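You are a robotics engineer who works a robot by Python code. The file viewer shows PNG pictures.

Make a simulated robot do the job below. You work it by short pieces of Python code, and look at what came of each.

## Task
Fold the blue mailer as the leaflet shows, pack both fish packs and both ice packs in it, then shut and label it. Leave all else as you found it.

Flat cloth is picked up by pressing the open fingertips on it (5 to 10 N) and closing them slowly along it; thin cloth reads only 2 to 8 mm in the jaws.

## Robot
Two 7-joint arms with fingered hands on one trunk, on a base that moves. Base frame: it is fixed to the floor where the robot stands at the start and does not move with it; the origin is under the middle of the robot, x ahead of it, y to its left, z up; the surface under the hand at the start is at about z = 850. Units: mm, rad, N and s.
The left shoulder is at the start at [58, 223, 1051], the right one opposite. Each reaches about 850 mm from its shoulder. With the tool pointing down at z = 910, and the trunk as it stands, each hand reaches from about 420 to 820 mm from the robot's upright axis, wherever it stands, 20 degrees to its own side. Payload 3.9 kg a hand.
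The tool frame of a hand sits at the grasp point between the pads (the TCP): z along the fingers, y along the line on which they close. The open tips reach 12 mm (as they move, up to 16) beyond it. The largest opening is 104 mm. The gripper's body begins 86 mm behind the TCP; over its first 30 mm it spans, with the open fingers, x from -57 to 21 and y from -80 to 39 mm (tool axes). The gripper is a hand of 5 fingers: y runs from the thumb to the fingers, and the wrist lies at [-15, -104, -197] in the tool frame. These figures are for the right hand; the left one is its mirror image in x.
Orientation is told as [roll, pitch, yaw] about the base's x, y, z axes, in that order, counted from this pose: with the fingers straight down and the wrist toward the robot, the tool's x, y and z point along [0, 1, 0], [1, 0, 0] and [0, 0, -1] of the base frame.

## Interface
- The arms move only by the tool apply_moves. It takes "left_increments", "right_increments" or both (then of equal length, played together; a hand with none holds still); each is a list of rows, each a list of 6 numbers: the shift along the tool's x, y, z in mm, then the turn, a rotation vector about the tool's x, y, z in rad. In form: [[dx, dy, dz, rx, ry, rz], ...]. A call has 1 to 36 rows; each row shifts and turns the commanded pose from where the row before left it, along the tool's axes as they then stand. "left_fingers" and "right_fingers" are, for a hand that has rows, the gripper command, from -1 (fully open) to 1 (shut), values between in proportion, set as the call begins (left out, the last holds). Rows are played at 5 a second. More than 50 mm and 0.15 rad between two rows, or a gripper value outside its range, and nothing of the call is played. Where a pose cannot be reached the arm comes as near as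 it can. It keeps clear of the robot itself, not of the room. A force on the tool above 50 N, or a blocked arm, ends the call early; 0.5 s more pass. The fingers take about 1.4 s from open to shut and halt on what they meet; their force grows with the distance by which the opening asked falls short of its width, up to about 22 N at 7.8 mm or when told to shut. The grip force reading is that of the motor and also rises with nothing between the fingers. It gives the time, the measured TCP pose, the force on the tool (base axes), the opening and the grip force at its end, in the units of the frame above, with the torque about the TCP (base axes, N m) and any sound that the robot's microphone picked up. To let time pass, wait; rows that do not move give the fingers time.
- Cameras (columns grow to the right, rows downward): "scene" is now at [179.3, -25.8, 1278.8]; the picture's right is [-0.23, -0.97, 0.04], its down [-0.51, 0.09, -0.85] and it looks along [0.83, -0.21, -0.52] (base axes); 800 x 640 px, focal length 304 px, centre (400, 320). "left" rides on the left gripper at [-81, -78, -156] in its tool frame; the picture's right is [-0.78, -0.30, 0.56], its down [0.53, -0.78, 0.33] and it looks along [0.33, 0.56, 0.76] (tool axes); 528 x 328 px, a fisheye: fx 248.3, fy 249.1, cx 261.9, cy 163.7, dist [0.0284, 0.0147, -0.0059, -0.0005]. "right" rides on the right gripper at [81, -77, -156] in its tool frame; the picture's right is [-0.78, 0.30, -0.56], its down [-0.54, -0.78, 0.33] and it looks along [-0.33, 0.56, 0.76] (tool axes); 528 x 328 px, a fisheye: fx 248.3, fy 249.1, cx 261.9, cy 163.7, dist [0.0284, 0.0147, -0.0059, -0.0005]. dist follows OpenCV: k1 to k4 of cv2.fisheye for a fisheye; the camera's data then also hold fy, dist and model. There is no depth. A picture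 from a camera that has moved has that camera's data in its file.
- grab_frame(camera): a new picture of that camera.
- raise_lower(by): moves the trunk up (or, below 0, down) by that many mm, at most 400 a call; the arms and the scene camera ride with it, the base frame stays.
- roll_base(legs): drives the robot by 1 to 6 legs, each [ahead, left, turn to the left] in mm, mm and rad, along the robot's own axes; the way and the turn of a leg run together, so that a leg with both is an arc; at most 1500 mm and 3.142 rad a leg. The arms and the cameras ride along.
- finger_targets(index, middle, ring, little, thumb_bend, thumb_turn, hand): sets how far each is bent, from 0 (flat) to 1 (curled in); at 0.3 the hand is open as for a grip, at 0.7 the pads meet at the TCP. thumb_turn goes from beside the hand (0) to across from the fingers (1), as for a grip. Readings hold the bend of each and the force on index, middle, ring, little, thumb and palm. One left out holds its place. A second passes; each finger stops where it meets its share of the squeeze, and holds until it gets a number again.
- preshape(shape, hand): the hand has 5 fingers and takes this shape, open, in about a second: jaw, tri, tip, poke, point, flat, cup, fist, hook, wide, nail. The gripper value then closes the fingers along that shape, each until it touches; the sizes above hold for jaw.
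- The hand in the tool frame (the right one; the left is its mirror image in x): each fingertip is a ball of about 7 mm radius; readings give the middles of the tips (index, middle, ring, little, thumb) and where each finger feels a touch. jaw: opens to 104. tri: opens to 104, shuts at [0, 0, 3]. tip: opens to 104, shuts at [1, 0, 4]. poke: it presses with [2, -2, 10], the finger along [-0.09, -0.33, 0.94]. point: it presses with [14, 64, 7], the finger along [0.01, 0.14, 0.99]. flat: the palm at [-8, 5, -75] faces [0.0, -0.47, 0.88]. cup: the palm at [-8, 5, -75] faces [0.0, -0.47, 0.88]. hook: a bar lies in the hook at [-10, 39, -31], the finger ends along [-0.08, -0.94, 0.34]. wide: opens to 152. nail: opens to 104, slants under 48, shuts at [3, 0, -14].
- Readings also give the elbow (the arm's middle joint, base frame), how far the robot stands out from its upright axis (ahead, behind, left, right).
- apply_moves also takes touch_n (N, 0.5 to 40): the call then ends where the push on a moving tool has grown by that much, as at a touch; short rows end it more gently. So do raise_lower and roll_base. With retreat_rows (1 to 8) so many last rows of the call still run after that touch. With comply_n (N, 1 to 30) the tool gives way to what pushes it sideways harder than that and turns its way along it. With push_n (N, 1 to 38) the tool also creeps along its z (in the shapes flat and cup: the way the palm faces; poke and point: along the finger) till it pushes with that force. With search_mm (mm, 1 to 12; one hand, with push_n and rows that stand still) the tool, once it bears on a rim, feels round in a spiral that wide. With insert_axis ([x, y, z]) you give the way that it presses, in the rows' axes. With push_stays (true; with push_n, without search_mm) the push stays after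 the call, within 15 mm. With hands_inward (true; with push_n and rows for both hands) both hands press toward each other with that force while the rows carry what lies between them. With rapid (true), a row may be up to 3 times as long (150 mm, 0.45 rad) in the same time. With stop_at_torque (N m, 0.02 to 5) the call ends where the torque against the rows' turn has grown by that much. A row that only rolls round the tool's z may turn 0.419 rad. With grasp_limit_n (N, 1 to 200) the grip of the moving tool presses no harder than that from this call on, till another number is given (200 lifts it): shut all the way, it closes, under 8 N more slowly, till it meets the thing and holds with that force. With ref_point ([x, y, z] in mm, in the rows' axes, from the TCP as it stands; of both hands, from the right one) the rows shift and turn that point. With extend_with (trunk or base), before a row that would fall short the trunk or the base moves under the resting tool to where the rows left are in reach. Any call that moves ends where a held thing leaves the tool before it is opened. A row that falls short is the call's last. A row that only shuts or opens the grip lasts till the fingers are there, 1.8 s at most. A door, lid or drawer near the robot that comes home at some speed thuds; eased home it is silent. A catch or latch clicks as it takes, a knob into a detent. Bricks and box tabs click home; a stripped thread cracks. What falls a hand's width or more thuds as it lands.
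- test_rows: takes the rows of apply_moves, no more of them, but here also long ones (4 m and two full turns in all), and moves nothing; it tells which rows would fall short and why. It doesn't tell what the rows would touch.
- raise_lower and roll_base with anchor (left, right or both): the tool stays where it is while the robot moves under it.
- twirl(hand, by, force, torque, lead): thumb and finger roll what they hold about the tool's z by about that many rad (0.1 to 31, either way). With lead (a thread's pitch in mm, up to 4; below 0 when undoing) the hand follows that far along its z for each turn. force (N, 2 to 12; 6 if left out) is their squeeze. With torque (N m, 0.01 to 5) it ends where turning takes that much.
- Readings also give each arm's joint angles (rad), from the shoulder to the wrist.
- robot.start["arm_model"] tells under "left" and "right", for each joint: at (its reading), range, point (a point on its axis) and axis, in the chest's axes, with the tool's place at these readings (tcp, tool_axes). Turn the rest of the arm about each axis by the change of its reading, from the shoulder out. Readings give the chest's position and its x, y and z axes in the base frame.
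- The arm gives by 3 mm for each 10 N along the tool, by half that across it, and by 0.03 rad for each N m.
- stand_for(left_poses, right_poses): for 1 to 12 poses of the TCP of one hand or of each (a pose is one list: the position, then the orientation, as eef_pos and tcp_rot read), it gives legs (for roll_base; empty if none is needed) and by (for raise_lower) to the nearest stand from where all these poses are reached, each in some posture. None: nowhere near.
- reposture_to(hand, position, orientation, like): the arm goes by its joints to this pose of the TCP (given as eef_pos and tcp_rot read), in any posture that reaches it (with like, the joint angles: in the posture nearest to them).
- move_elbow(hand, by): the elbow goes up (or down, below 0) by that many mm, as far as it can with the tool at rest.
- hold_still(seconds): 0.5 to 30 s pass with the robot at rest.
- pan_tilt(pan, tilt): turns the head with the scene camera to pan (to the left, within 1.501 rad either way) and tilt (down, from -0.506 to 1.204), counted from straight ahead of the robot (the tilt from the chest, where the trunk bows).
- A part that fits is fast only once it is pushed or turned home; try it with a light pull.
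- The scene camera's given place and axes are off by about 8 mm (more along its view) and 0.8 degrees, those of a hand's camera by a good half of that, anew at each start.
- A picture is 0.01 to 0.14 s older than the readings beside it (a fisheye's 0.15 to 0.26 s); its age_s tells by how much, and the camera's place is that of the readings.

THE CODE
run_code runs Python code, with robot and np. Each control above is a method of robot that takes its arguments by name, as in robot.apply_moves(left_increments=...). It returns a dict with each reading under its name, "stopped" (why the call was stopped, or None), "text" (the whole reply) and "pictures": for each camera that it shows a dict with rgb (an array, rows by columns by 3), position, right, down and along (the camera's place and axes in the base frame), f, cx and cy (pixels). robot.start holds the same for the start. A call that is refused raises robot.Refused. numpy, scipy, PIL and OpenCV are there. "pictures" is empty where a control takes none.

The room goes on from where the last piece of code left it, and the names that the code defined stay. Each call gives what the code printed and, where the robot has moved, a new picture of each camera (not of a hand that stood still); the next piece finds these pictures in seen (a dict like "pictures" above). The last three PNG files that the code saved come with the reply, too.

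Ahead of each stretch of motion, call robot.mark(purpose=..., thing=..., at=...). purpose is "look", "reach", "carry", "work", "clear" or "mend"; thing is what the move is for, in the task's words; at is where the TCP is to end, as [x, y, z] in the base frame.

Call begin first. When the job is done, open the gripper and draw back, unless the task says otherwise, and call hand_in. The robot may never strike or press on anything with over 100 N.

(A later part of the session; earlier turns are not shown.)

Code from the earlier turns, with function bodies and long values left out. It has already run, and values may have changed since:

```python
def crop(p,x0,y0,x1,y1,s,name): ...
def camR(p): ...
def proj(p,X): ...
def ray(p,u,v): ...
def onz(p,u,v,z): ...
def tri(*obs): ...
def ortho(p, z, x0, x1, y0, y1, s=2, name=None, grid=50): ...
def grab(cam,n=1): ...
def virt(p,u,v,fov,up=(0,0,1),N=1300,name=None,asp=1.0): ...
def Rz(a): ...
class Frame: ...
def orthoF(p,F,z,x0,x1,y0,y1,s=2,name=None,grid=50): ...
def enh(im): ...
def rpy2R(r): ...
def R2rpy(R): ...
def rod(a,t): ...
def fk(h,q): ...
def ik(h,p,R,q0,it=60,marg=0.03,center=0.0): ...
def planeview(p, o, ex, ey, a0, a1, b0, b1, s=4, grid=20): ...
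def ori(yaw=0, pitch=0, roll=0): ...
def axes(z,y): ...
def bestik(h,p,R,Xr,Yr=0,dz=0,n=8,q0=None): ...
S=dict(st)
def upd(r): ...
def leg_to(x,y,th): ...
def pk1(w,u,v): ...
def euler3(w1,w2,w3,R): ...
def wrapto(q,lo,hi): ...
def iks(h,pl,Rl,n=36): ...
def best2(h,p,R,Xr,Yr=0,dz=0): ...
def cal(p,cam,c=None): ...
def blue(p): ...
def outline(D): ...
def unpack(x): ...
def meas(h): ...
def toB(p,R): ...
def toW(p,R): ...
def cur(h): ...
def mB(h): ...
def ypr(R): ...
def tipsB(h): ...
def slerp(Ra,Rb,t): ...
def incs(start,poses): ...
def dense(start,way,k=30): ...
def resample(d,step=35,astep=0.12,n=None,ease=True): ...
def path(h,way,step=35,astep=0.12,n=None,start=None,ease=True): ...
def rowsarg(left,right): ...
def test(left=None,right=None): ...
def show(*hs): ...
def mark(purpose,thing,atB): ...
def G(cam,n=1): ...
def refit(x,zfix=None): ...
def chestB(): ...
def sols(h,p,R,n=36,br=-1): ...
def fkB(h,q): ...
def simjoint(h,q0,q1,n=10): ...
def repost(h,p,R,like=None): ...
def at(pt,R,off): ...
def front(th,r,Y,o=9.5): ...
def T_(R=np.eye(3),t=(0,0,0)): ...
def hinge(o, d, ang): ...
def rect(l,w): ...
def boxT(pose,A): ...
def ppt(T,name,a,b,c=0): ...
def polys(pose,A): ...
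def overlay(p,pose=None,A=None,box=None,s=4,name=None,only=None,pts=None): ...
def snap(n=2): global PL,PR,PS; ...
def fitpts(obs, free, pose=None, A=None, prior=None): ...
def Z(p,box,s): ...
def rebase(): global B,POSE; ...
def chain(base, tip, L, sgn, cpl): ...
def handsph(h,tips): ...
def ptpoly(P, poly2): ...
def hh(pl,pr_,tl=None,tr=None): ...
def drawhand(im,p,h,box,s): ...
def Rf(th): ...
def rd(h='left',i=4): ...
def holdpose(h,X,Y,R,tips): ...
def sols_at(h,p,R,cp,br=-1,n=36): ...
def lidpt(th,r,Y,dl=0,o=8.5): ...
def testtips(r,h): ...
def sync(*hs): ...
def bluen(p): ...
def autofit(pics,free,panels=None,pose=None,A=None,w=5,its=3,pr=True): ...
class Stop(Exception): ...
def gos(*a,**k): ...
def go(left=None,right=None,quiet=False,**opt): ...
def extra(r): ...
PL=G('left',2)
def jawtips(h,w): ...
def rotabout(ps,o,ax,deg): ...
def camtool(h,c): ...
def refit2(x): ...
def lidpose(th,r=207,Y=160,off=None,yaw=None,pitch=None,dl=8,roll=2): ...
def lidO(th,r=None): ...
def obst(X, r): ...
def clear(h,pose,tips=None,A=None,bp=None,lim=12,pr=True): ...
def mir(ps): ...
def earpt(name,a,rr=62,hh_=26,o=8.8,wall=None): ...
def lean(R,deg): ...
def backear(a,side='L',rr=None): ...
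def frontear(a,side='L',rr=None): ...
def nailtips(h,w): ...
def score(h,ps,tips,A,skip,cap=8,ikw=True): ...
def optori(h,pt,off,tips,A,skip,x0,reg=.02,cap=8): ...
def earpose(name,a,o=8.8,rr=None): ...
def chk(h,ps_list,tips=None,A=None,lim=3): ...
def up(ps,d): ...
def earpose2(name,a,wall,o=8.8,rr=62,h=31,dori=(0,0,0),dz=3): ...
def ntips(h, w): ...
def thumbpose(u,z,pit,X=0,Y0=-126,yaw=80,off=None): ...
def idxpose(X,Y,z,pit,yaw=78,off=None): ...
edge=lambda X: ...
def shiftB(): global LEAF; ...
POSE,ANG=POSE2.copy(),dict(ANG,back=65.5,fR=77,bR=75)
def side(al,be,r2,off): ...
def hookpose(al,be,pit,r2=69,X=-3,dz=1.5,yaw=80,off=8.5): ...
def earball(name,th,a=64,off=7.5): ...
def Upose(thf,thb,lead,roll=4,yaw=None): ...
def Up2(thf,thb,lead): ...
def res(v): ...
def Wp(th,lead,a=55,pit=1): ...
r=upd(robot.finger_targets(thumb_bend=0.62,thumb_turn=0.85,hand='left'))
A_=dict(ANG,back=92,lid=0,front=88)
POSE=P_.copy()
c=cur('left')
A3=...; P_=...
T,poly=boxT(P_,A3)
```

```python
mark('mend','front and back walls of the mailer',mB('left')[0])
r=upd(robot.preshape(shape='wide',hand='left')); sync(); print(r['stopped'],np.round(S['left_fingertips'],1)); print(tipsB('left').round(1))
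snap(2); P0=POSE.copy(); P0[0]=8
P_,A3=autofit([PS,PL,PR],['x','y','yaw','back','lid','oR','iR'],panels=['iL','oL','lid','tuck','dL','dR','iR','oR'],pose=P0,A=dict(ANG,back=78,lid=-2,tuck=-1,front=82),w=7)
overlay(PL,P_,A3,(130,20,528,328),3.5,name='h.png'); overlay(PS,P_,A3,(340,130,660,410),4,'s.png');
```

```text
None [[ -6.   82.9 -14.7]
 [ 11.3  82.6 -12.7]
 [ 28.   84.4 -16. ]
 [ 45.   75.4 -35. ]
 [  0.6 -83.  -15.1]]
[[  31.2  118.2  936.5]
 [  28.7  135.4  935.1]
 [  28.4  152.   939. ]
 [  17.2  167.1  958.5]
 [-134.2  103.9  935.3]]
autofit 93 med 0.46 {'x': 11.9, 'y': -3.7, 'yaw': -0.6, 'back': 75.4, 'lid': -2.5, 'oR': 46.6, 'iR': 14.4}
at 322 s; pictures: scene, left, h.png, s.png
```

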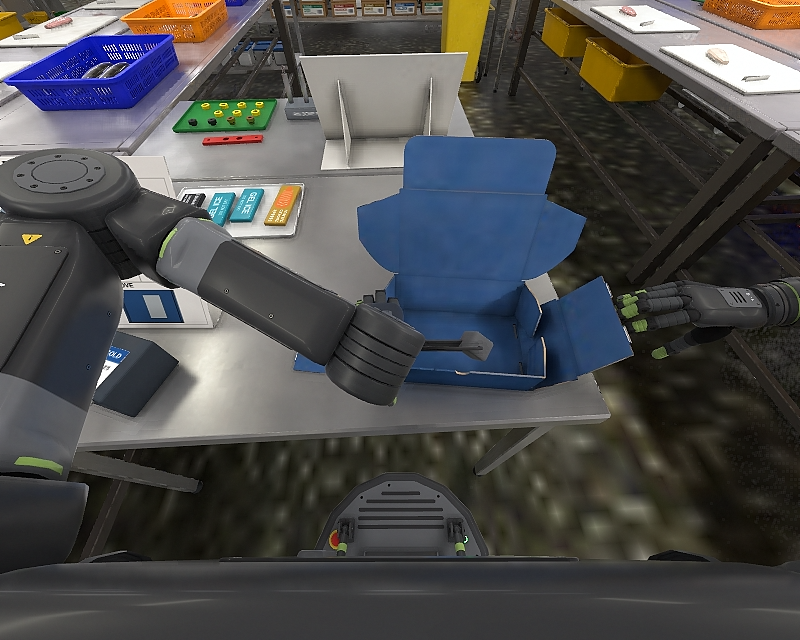

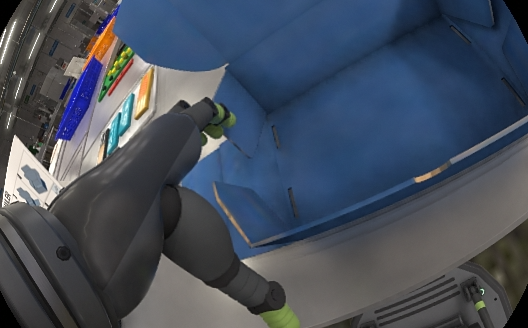

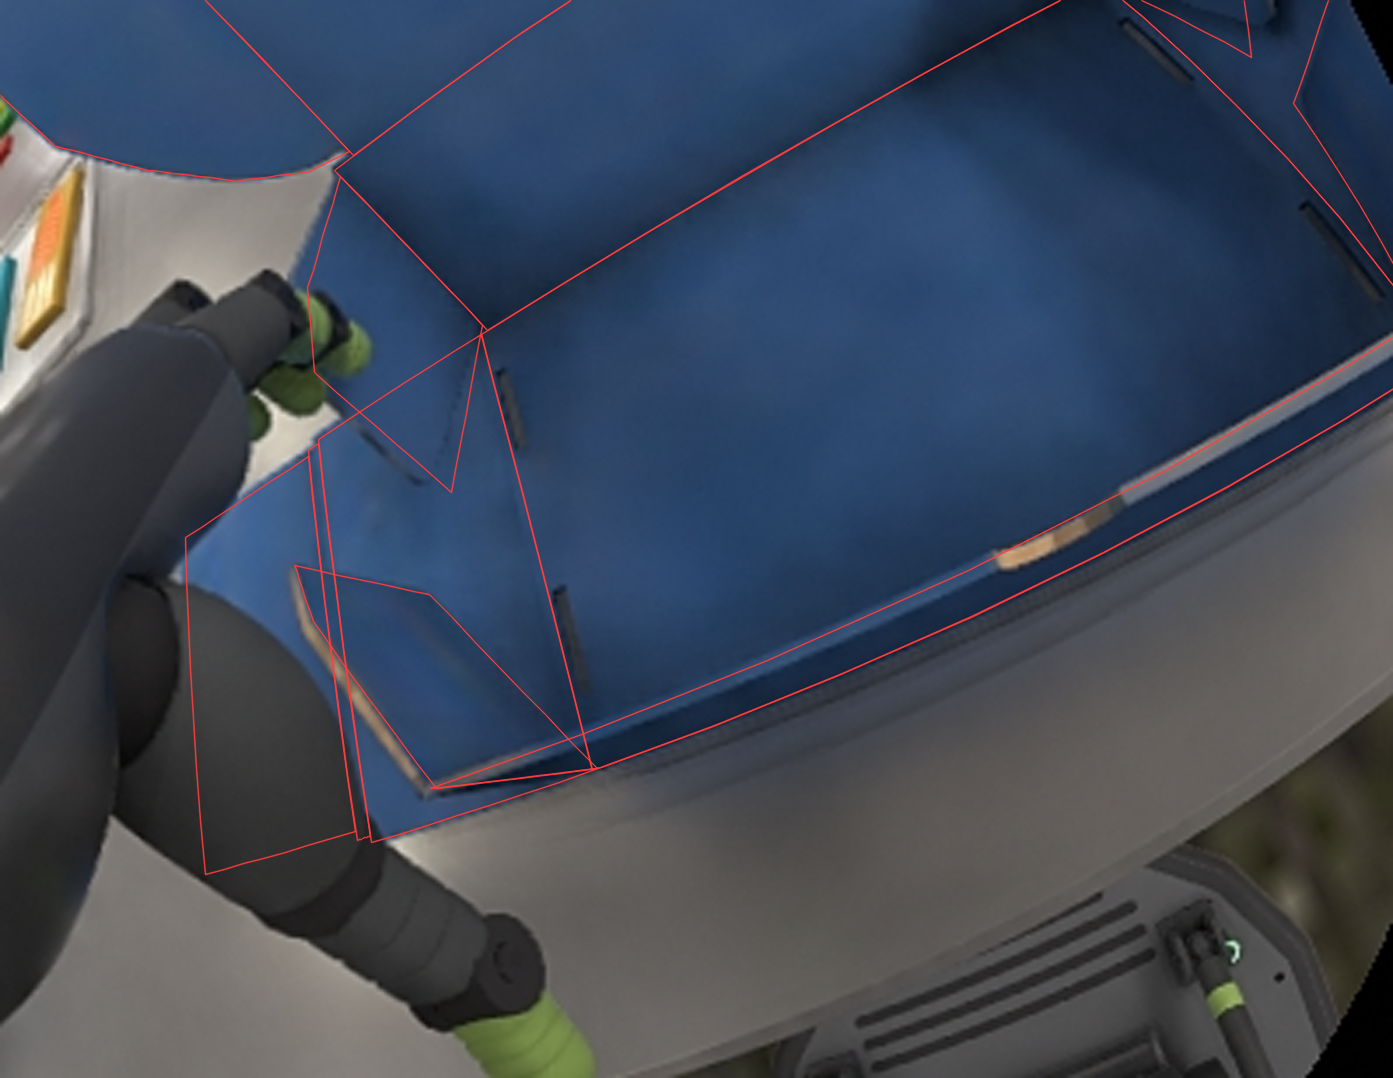

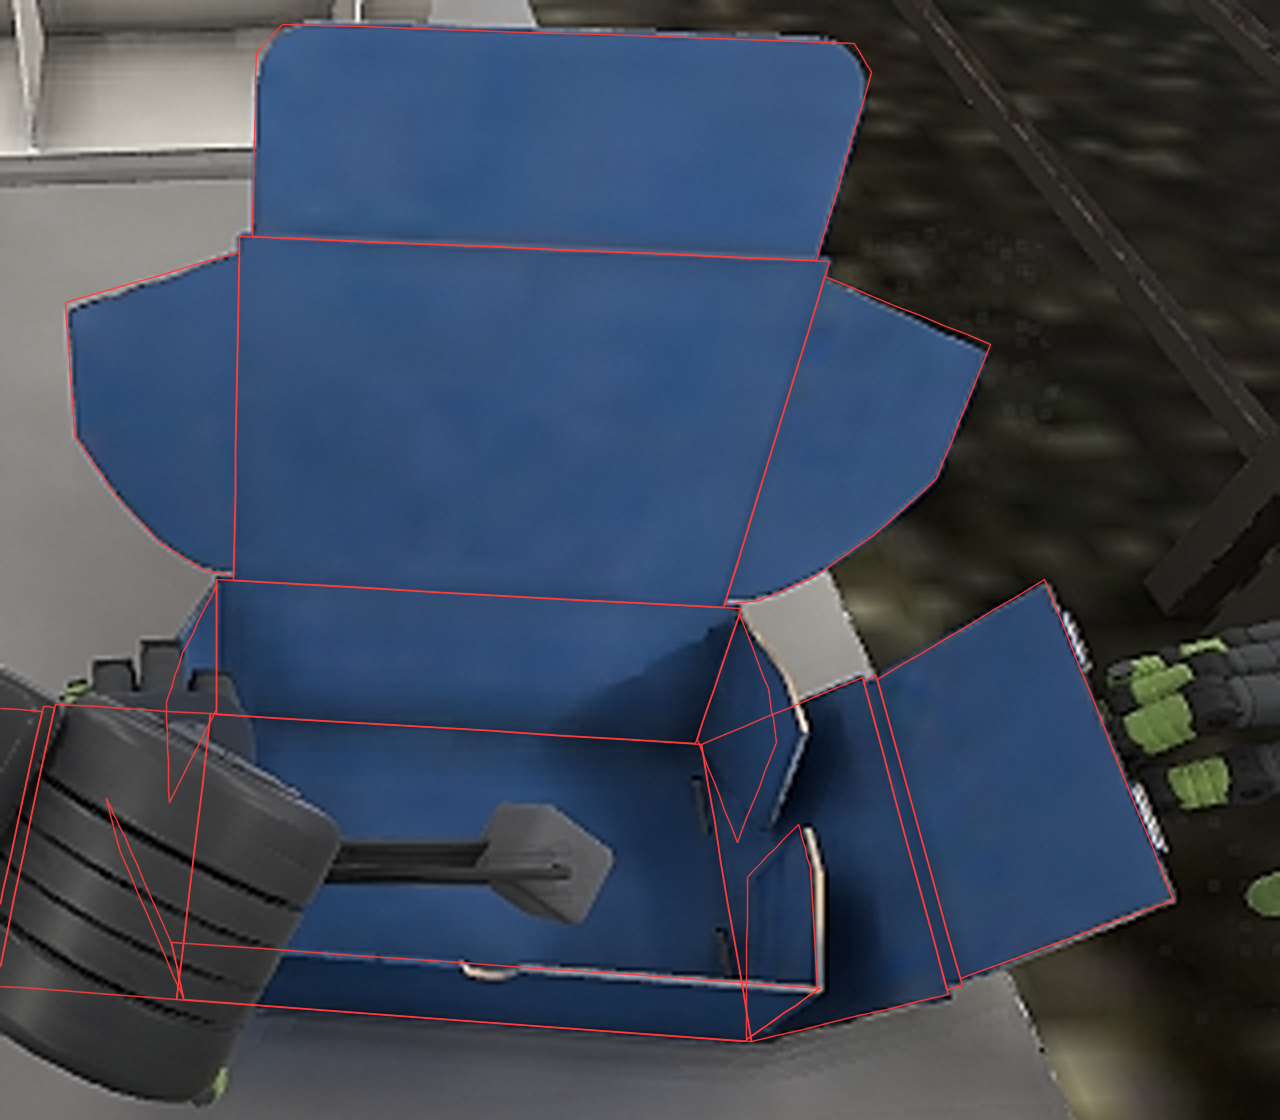

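```python
POSE=P_.copy(); ANG.update(back=74.5,lid=-2,tuck=-1,front=81,bL=73,bR=80,fR=81,oR=46.6,iR=14.4); rebase()
tw=np.array(S['left_fingertips'])
def rootball(th,a=22):
    T,_=boxT(POSE,dict(ANG,back=th)); return ppt(T,'bL',a,-(79-a*4/52+7.5),0)
def Wp(th,lead,pit): return at(rootball(th)+[0,-.5,-lead],ori(8,pit,2),tw[1]+[-2,0,0])
c=cur('left')
way=[up(c,(0,0,16)),up(Wp(74.5,0,-3),(-25,2,16)),up(Wp(74.5,0,-4),(0,0,9)),Wp(74.5,2,-4)]
way2=[Wp(75,5,-4),Wp(82,5,-2),Wp(88,5,2),Wp(88.5,5,8)]
for w in way+way2: print(w[0].round(1),(tw@w[1].T+w[0])[[1,4]].round(1).tolist())
PLl=path('left',way,step=14); PL2=path('left',way2,step=5,astep=.04,start=way[-1]); print(len(PLl),len(PL2)); r=test(list(PLl)+list(PL2))
if 'every row is in reach' in r['text']:
    mark('work','front and back walls of the mailer',way2[-1][0])
    gos(left=PLl); print(tipsB('left').round(1))
    if S['left_finger forces'][1]>.5 and abs(S['left_touch'][1][0]-S['left_fingertips'][1][0])<5:
        go(left=PL2); print(tipsB('left').round(1))
    snap(2); A_=dict(ANG,back=88,front=88); overlay(PL,POSE,A_,(130,20,528,328),3.5,name='h.png'); overlay(PS,POSE,A_,(340,130,660,410),4,'s.png');
```

```text
B [ 584.72 -356.83    0.  ] -25.00174309235161
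[-64.1 116.5 937. ] [[16.1, 138.4, 951.0], [-146.5, 105.4, 951.2]]
[-23.7 110.6 945.9] [[57.1, 132.9, 954.6], [-105.0, 99.2, 965.3]]
[  1.1 108.6 940.3] [[82.1, 130.9, 947.6], [-79.8, 97.3, 961.2]]
[  1.1 108.6 929.3] [[82.1, 130.9, 936.6], [-79.8, 97.3, 950.2]]
[  0.4 108.6 926.3] [[81.4, 130.9, 933.6], [-80.6, 97.3, 947.2]]
[-10.  108.6 923. ] [[70.7, 130.9, 933.2], [-91.6, 97.2, 941.0]]
[-18.1 108.7 915.8] [[61.7, 130.9, 931.8], [-100.8, 97.2, 928.0]]
[-16.8 109.  907.1] [[60.9, 130.9, 931.6], [-100.3, 97.4, 910.6]]
8 9
every row is in reach
left fingertips at the last pose, as now bent (base frame): [[690.0, -281.0, 933.0], [695.0, -264.0, 932.0], [700.0, -248.0, 937.0], [695.0, -230.0, 954.0], [535.0, -227.0, 910.0]]
t 324.7 stopped: stopped in row 2 (left hand): the held thing left the tool; the commanded pose is now the measured one
left pos [-64.7 117.4 921.2] ypr [7.8 0.6 2. ] err [-0.4  1.2  0.4] 0.0 F [ 0.1  0.3 -0.8] w 151.6 ff [0.0, 0.0, 0.1, 0.0, 0.0, 0.0] q [ 1.66  0.28 -1.78  2.32  0.91 -1.76  2.08]
Traceback (most recent call last):
  File "code110", line 13, in <module>
    gos(left=PLl); print(tipsB('left').round(1))
    ~~~^^^^^^^^^^
  File "code36", line 6, in gos
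    if r['stopped']: raise Stop(r['stopped'])
                     ^^^^^^^^^^^^^^^^^^^^^^^^
Stop: stopped in row 2 (left hand): the held thing left the tool; the commanded pose is now the measured one
at 325 s; pictures: scene
```

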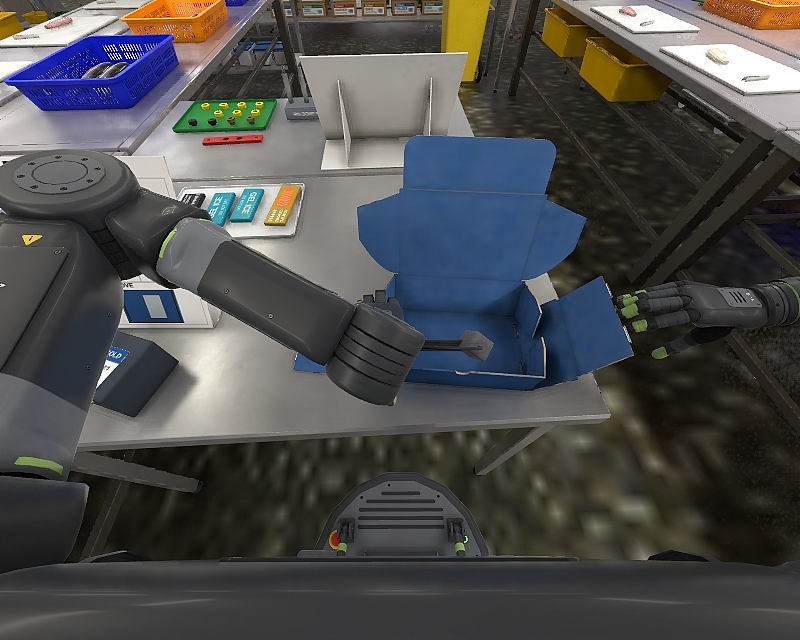

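```python
PLl=path('left',way,step=14)
gos(left=PLl,left_fingers=-1); print(tipsB('left').round(1))
if S['left_finger forces'][1]>.5 and abs(S['left_touch'][1][0]-S['left_fingertips'][1][0])<5.5:
    go(left=path('left',way2,step=5,astep=.04),left_fingers=-1); print(tipsB('left').round(1))
snap(2); A_=dict(ANG,back=88,front=88); overlay(PL,POSE,A_,(130,20,528,328),3.5,name='h.png'); overlay(PS,POSE,A_,(340,130,660,410),4,'s.png');
```

```text
t 329.1 stopped: None
left pos [ -0.7 108.5 929.9] ypr [ 8.2 -3.8  2.1] err [-1.9 -0.1  0.6] 0.3 F [ 0.   0.4 -0.2] w 151.7 ff [0.0, 0.2, 0.0, 0.0, 0.0, 0.0] q [ 1.68  0.31 -1.72  2.07  1.   -1.61  1.84]
[[ 82.1 114.6 939.2]
 [ 80.2 131.1 937.4]
 [ 79.8 147.8 941.2]
 [ 69.9 162.8 961.4]
 [-81.7  96.8 950.5]]
at 330 s; pictures: scene, left, h.png, s.png
```

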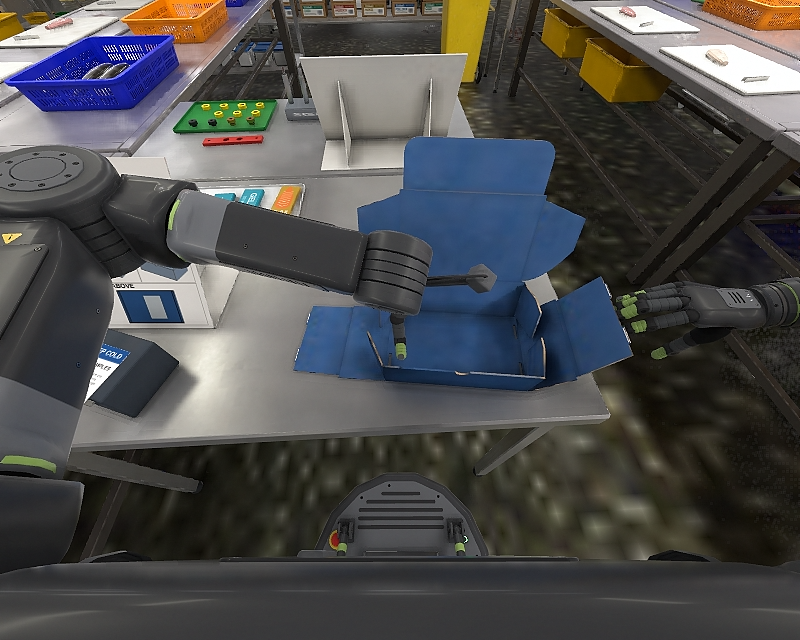

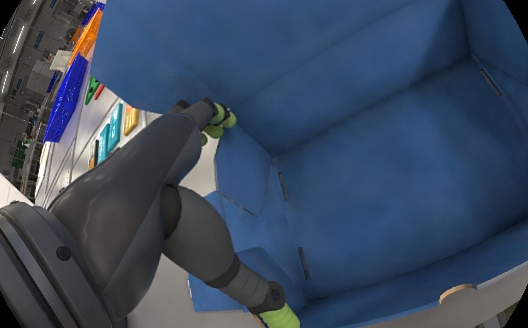

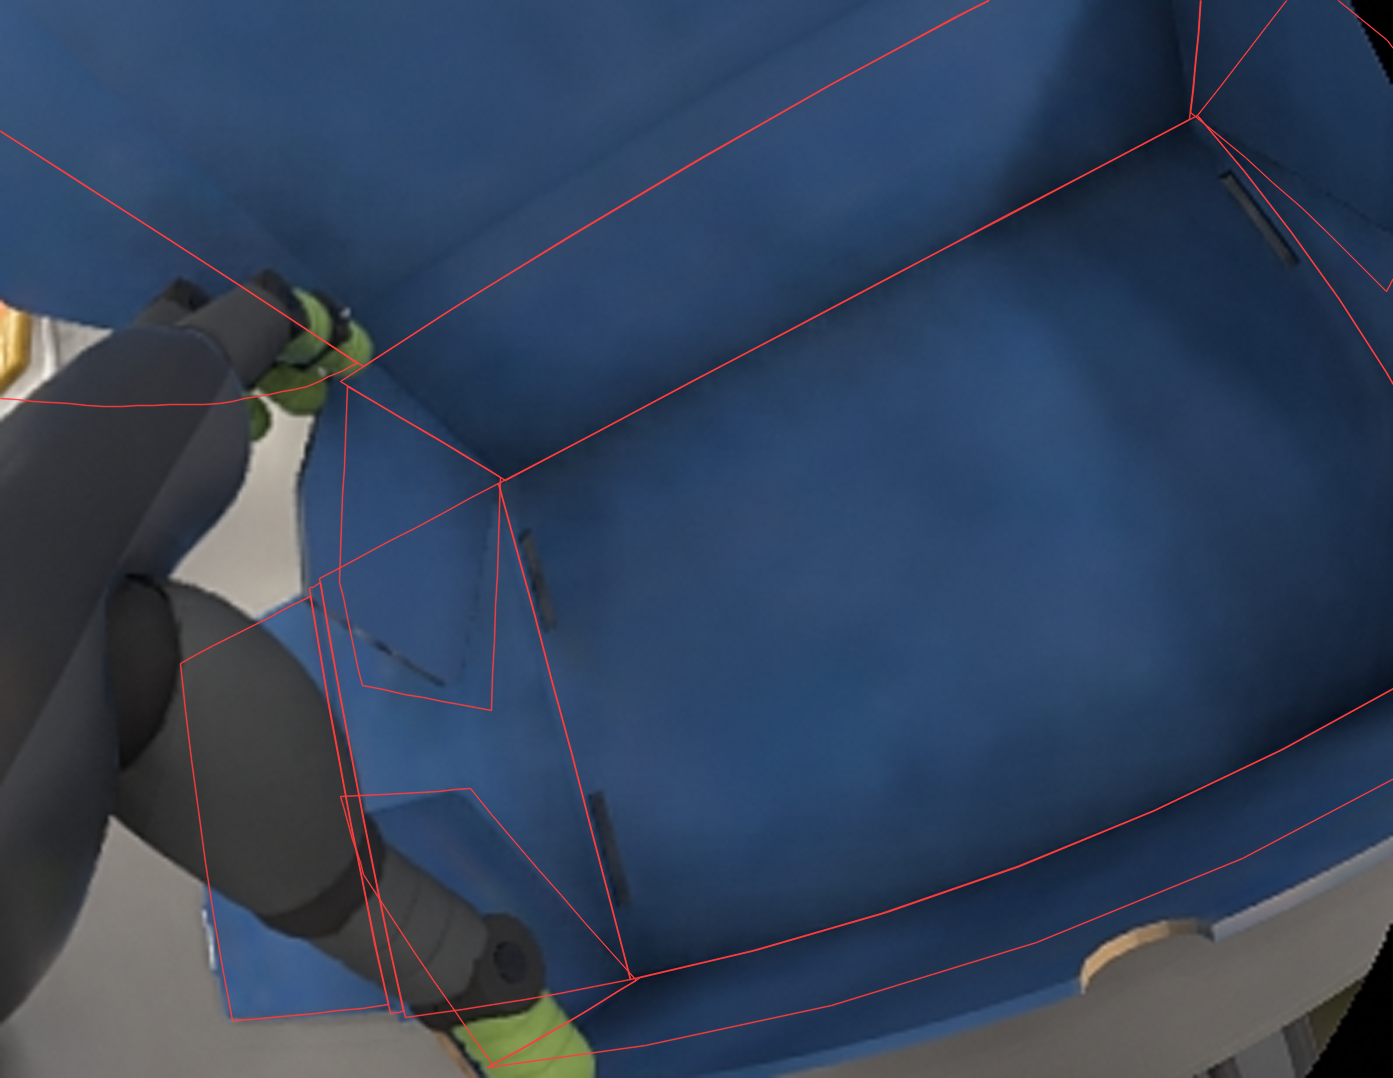

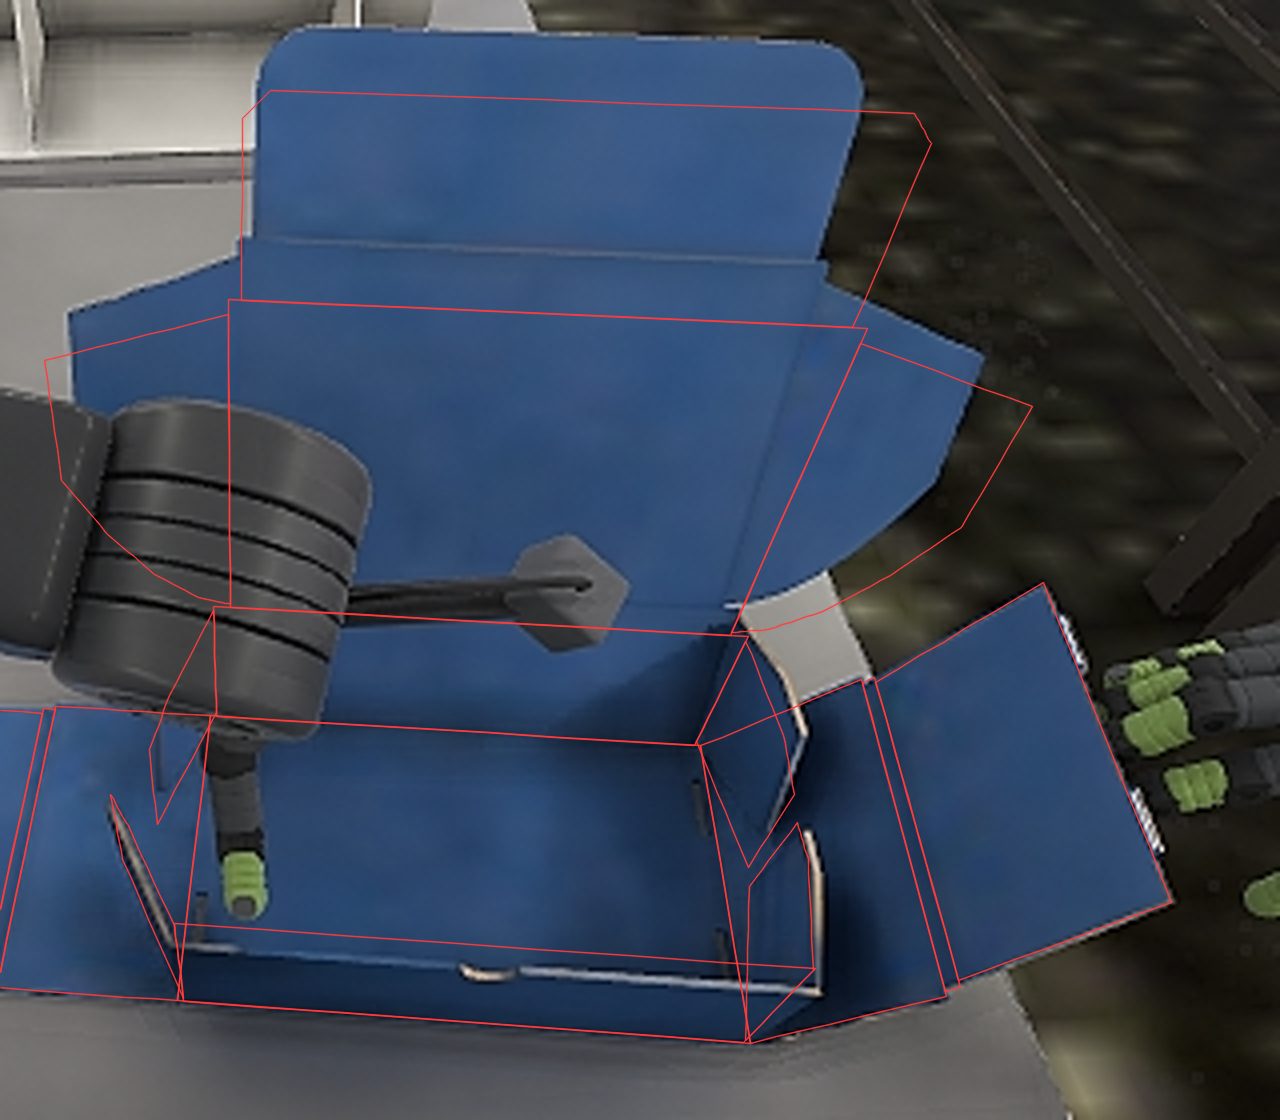

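```python
way2=[up(w,(0,-.8,0)) for w in [Wp(74.5,6,-4),Wp(82,6.3,-2),Wp(88,6.5,2),Wp(88.5,6.5,8)]]
go(left=path('left',way2,step=5,astep=.04),left_fingers=-1); print(tipsB('left').round(1))
snap(2)
P_,A3=autofit([PS,PL,PR],['x','y','yaw','back','oR','iR'],panels=['iL','oL','lid','tuck','dL','dR','iR','oR'],A=dict(ANG,back=88,front=88),w=7)
overlay(PL,P_,A3,(130,20,528,328),3.5,name='h.png'); overlay(PS,P_,A3,(340,130,660,410),4,'s.png');
```

```text
t 334.7 stopped: None
  > left_touch: [-, [12.1, 87.1, -6.3], -, -, [1.1, -84.0, -12.9]]
left pos [-25.7 104.3 919.7] ypr [7.  3.9 1.7] err [-8.9 -3.9 14.1] 4.2 F [-11.5   1.9  31.8] w 151.6 ff [0.1, 1.0, 0.0, 0.0, 33.7, 0.0] q [ 1.66  0.27 -1.8   2.2   0.83 -1.69  2.  ]
[[  55.3  108.6  940.1]
 [  53.9  125.1  938.3]
 [  53.4  141.8  942.2]
 [  41.5  157.1  962.1]
 [-111.4   94.5  931.4]]
autofit 92 med 0.41 {'x': 0.5, 'y': 0.3, 'yaw': -0.1, 'back': 84.1, 'oR': 46.2, 'iR': 15.6}
at 336 s; pictures: scene, left, h.png, s.png
```

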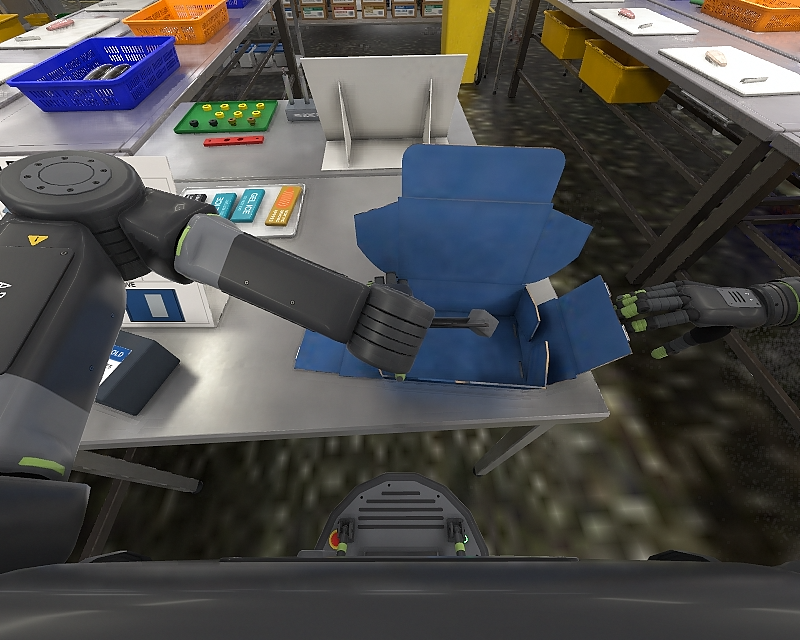

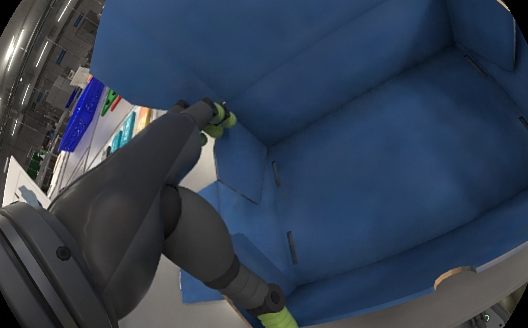

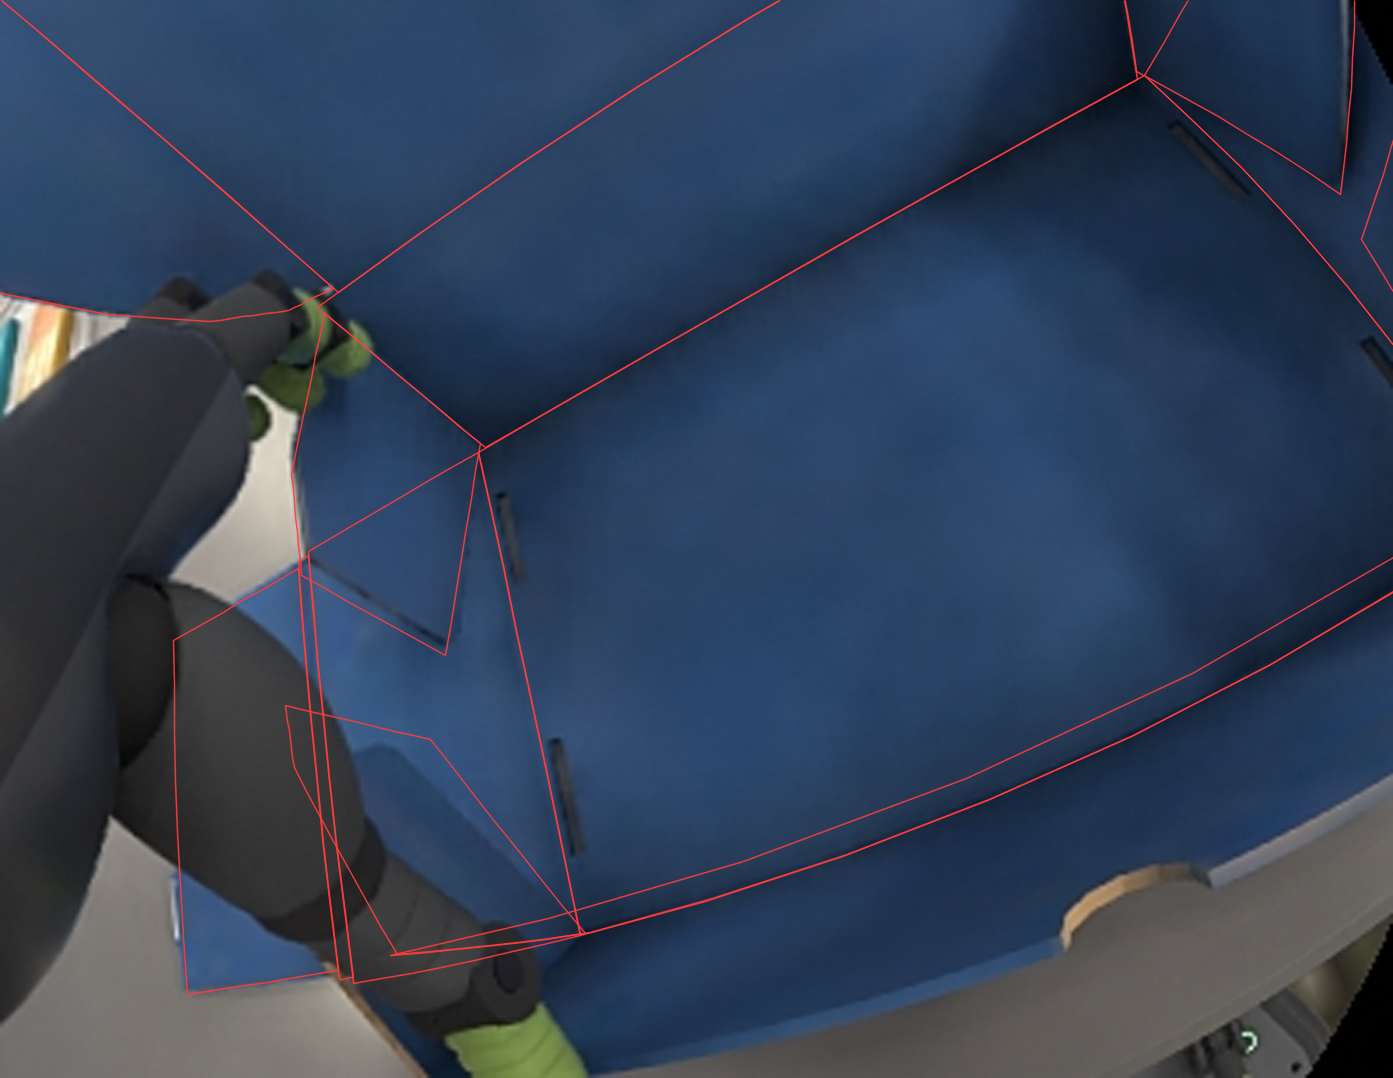

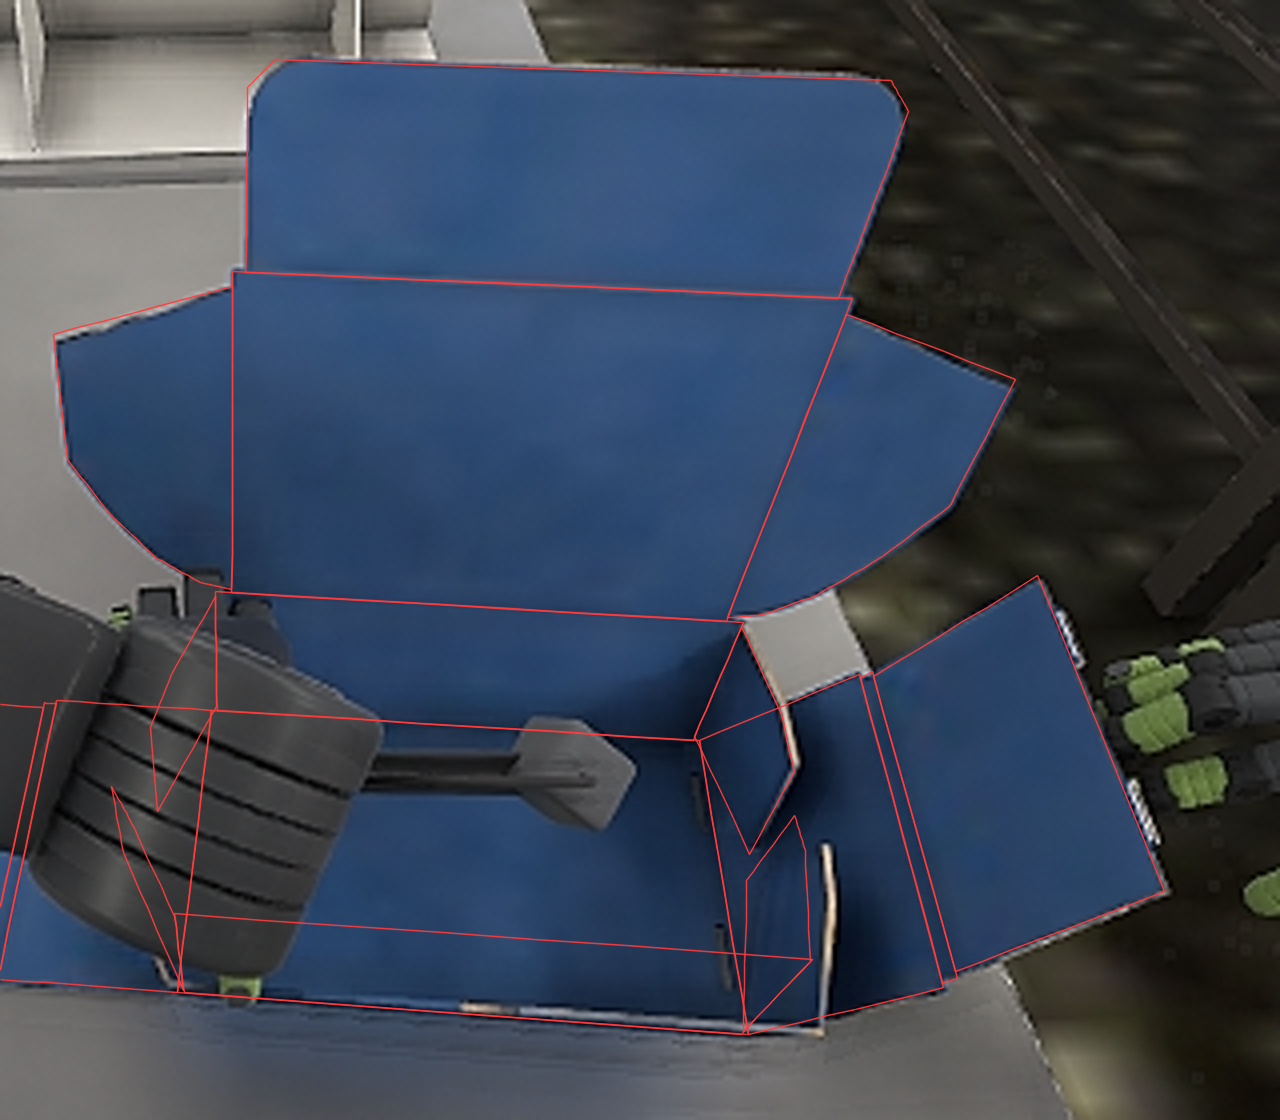

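```python
def Tp(X,z,pit): return at((X,96.8,z),ori(8,pit,2),tw[4])
print(cur('left')[0]+cur('left')[1]@tw[4])
way=[Tp(-92,913,8),Tp(-84,922.5,7),Tp(-80.5,931,6)]
mark('mend','front wall of the mailer',way[-1][0])
go(left=path('left',way,n=6),left_fingers=-1); print(tipsB('left').round(1))
snap(2)
P_,A3=autofit([PS,PL,PR],['x','y','yaw','back','oR','iR'],panels=['iL','oL','lid','tuck','dL','dR','iR','oR'],A=dict(ANG,back=77,front=88),w=7)
overlay(PL,P_,A3,(130,20,528,328),3.5,name='h.png'); overlay(PS,P_,A3,(340,130,660,410),4,'s.png');
```

```text
[-100.27   96.58  909.06]
t 338.2 stopped: None
  > left_touch: [-, -, -, -, [-1.1, -83.2, -10.2]]
left pos [  1.1 107.7 928.3] ypr [7.6 4.6 1.8] err [-1.7 -0.8  3.7] 1.5 F [-0.9  1.6  9.9] w 151.7 ff [0.0, 0.0, 0.0, 0.1, 10.1, 0.0] q [ 1.68  0.29 -1.79  2.15  0.84 -1.66  1.94]
[[ 81.8 112.8 949.6]
 [ 80.2 129.3 947.9]
 [ 79.5 145.9 951.9]
 [ 69.3 161.  972.6]
 [-82.9  94.6 936. ]]
autofit 94 med 0.48 {'x': -0.7, 'y': 0.3, 'yaw': -0.2, 'back': 74.8, 'oR': 47.1, 'iR': 13.2}
at 340 s; pictures: scene, left, h.png, s.png
```

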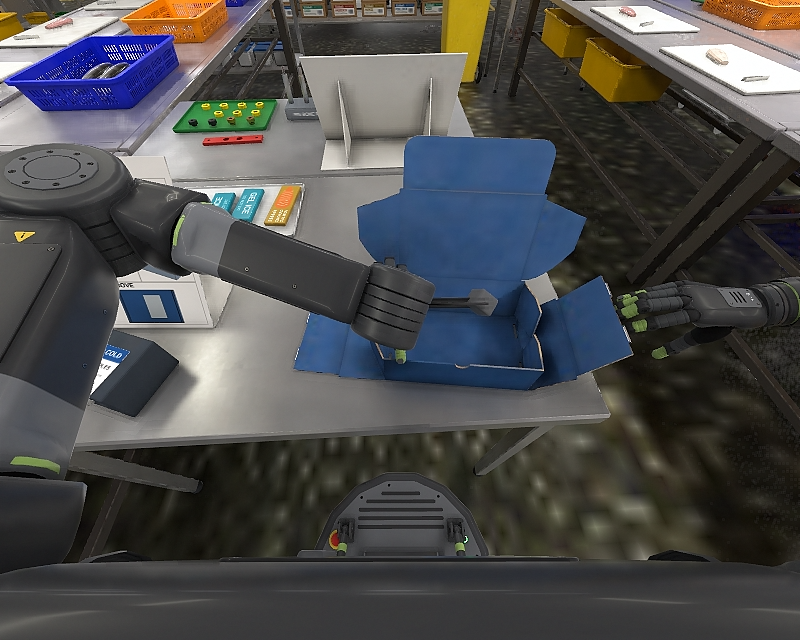

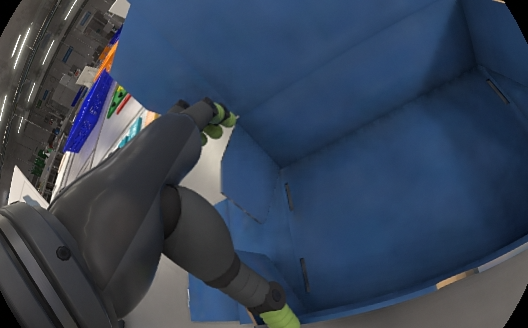

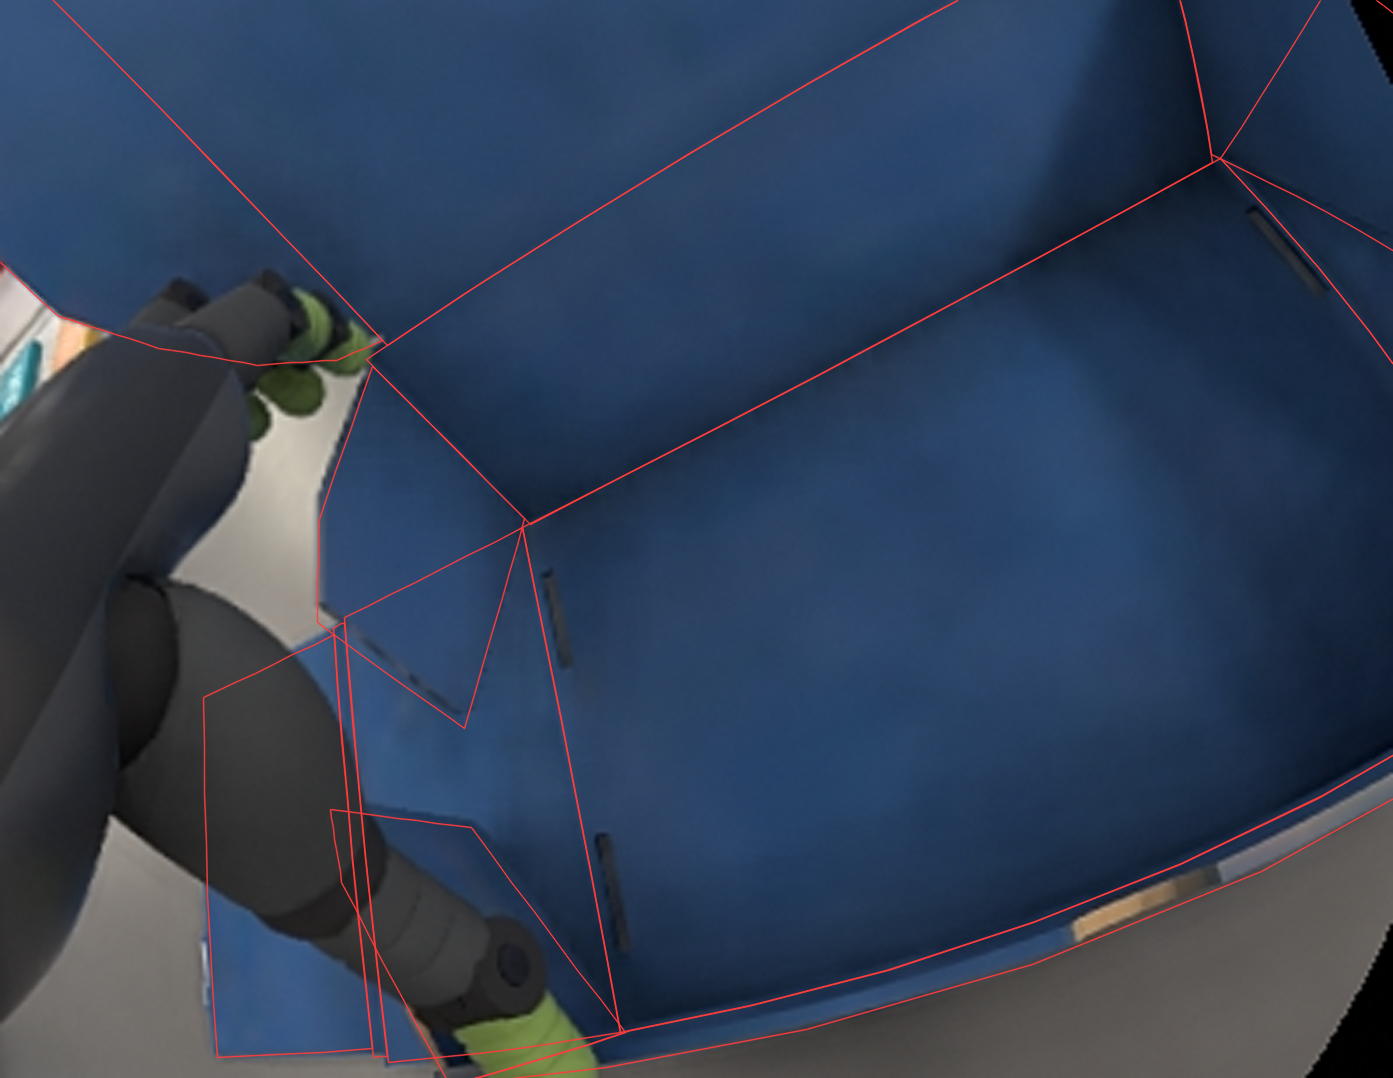

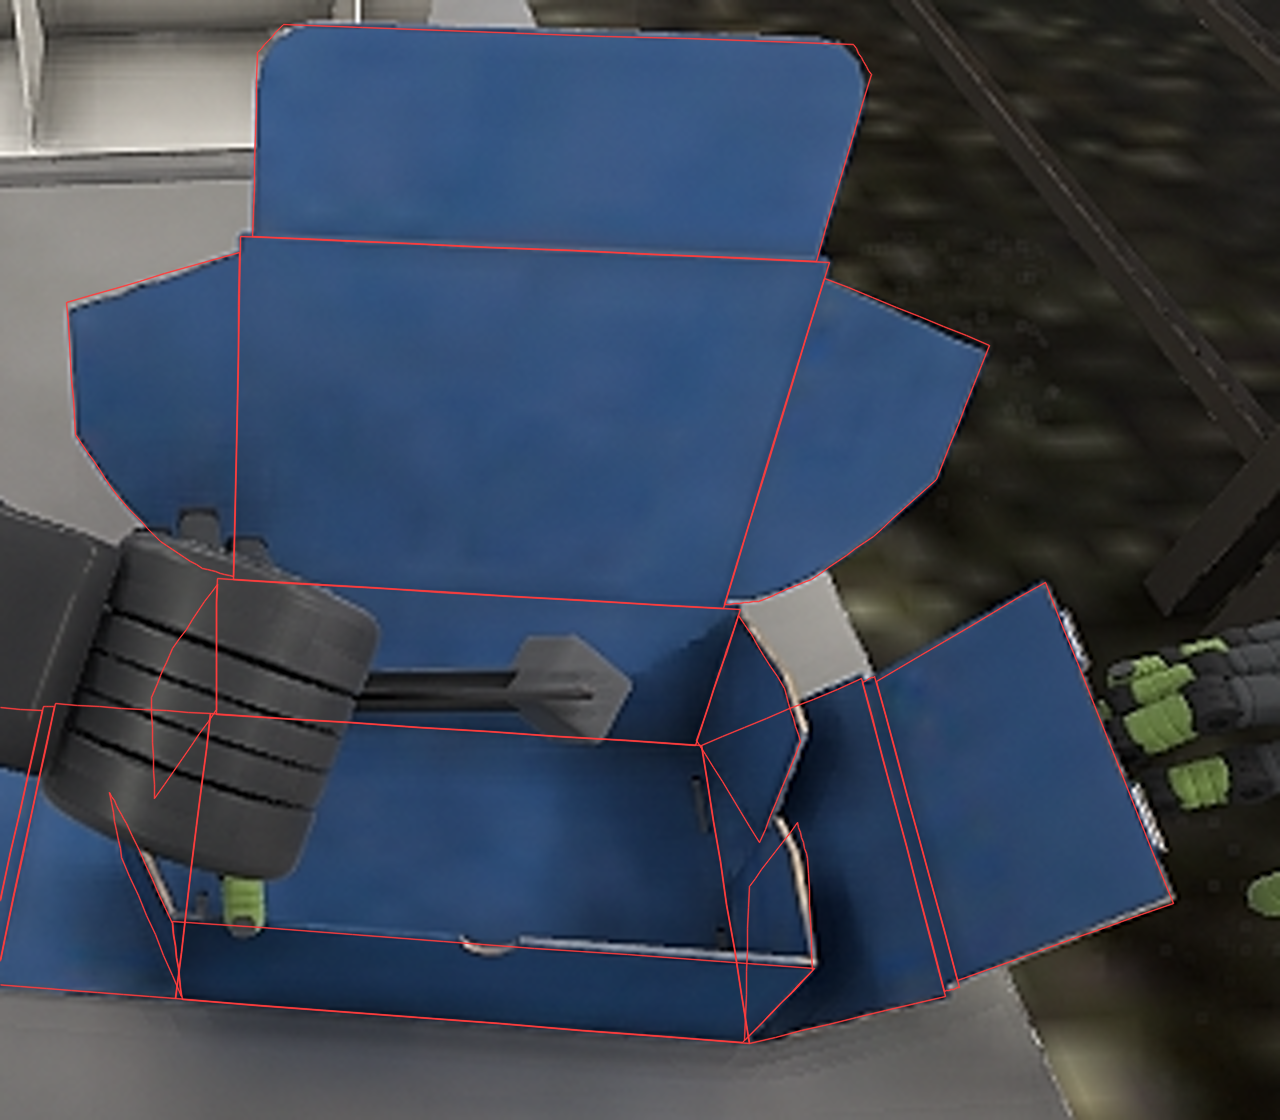

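```python
POSE=P_.copy(); ANG.update(front=89.5,fR=87,oR=47,iR=13.5)
mark('work','back wall of the mailer, by its left ear',mB('left')[0])
r=upd(robot.finger_targets(middle=0.33,hand='left')); print(r['clock'],r['stopped'],S['left_bend'],S['left_touch']); show('left'); print(tipsB('left').round(1))
snap(2)
for b0 in (78,88):
    P_,A3=autofit([PS,PL,PR],['x','y','yaw','back'],panels=['iL','oL','lid','tuck','dL','dR','iR','oR'],A=dict(ANG,back=b0),w=7)
overlay(PL,P_,A3,(130,20,528,328),3.5,name='h.png'); overlay(PS,P_,A3,(340,130,660,410),4,'s.png');
```

```text
341.2 None [0.14, 0.27, 0.13, 0.0, 0.0, 1.0] [None, [10.8, 67.7, 8.7], None, None, [1.2, -83.1, -7.8]]
left pos [  1.  106.6 932.5] ypr [8.4 5.8 1.6] err [-1.8 -1.9  7.9] 0.5 F [-1.5 -2.3 15.5] w 150.7 ff [0.0, 7.4, 0.1, 0.0, 8.0, 0.0] q [ 1.68  0.28 -1.79  2.15  0.83 -1.68  1.96]
[[ 81.2 112.7 955.6]
 [ 63.1 127.9 940.4]
 [ 78.4 145.8 957.8]
 [ 67.6 160.8 978.3]
 [-81.5  96.  938.5]]
autofit 90 med 0.51 {'x': -0.1, 'y': 0.1, 'yaw': -0.0, 'back': 84.2}
autofit 89 med 0.54 {'x': -0.2, 'y': 0.1, 'yaw': -0.1, 'back': 84.2}
at 343 s; pictures: scene, left, h.png, s.png
```

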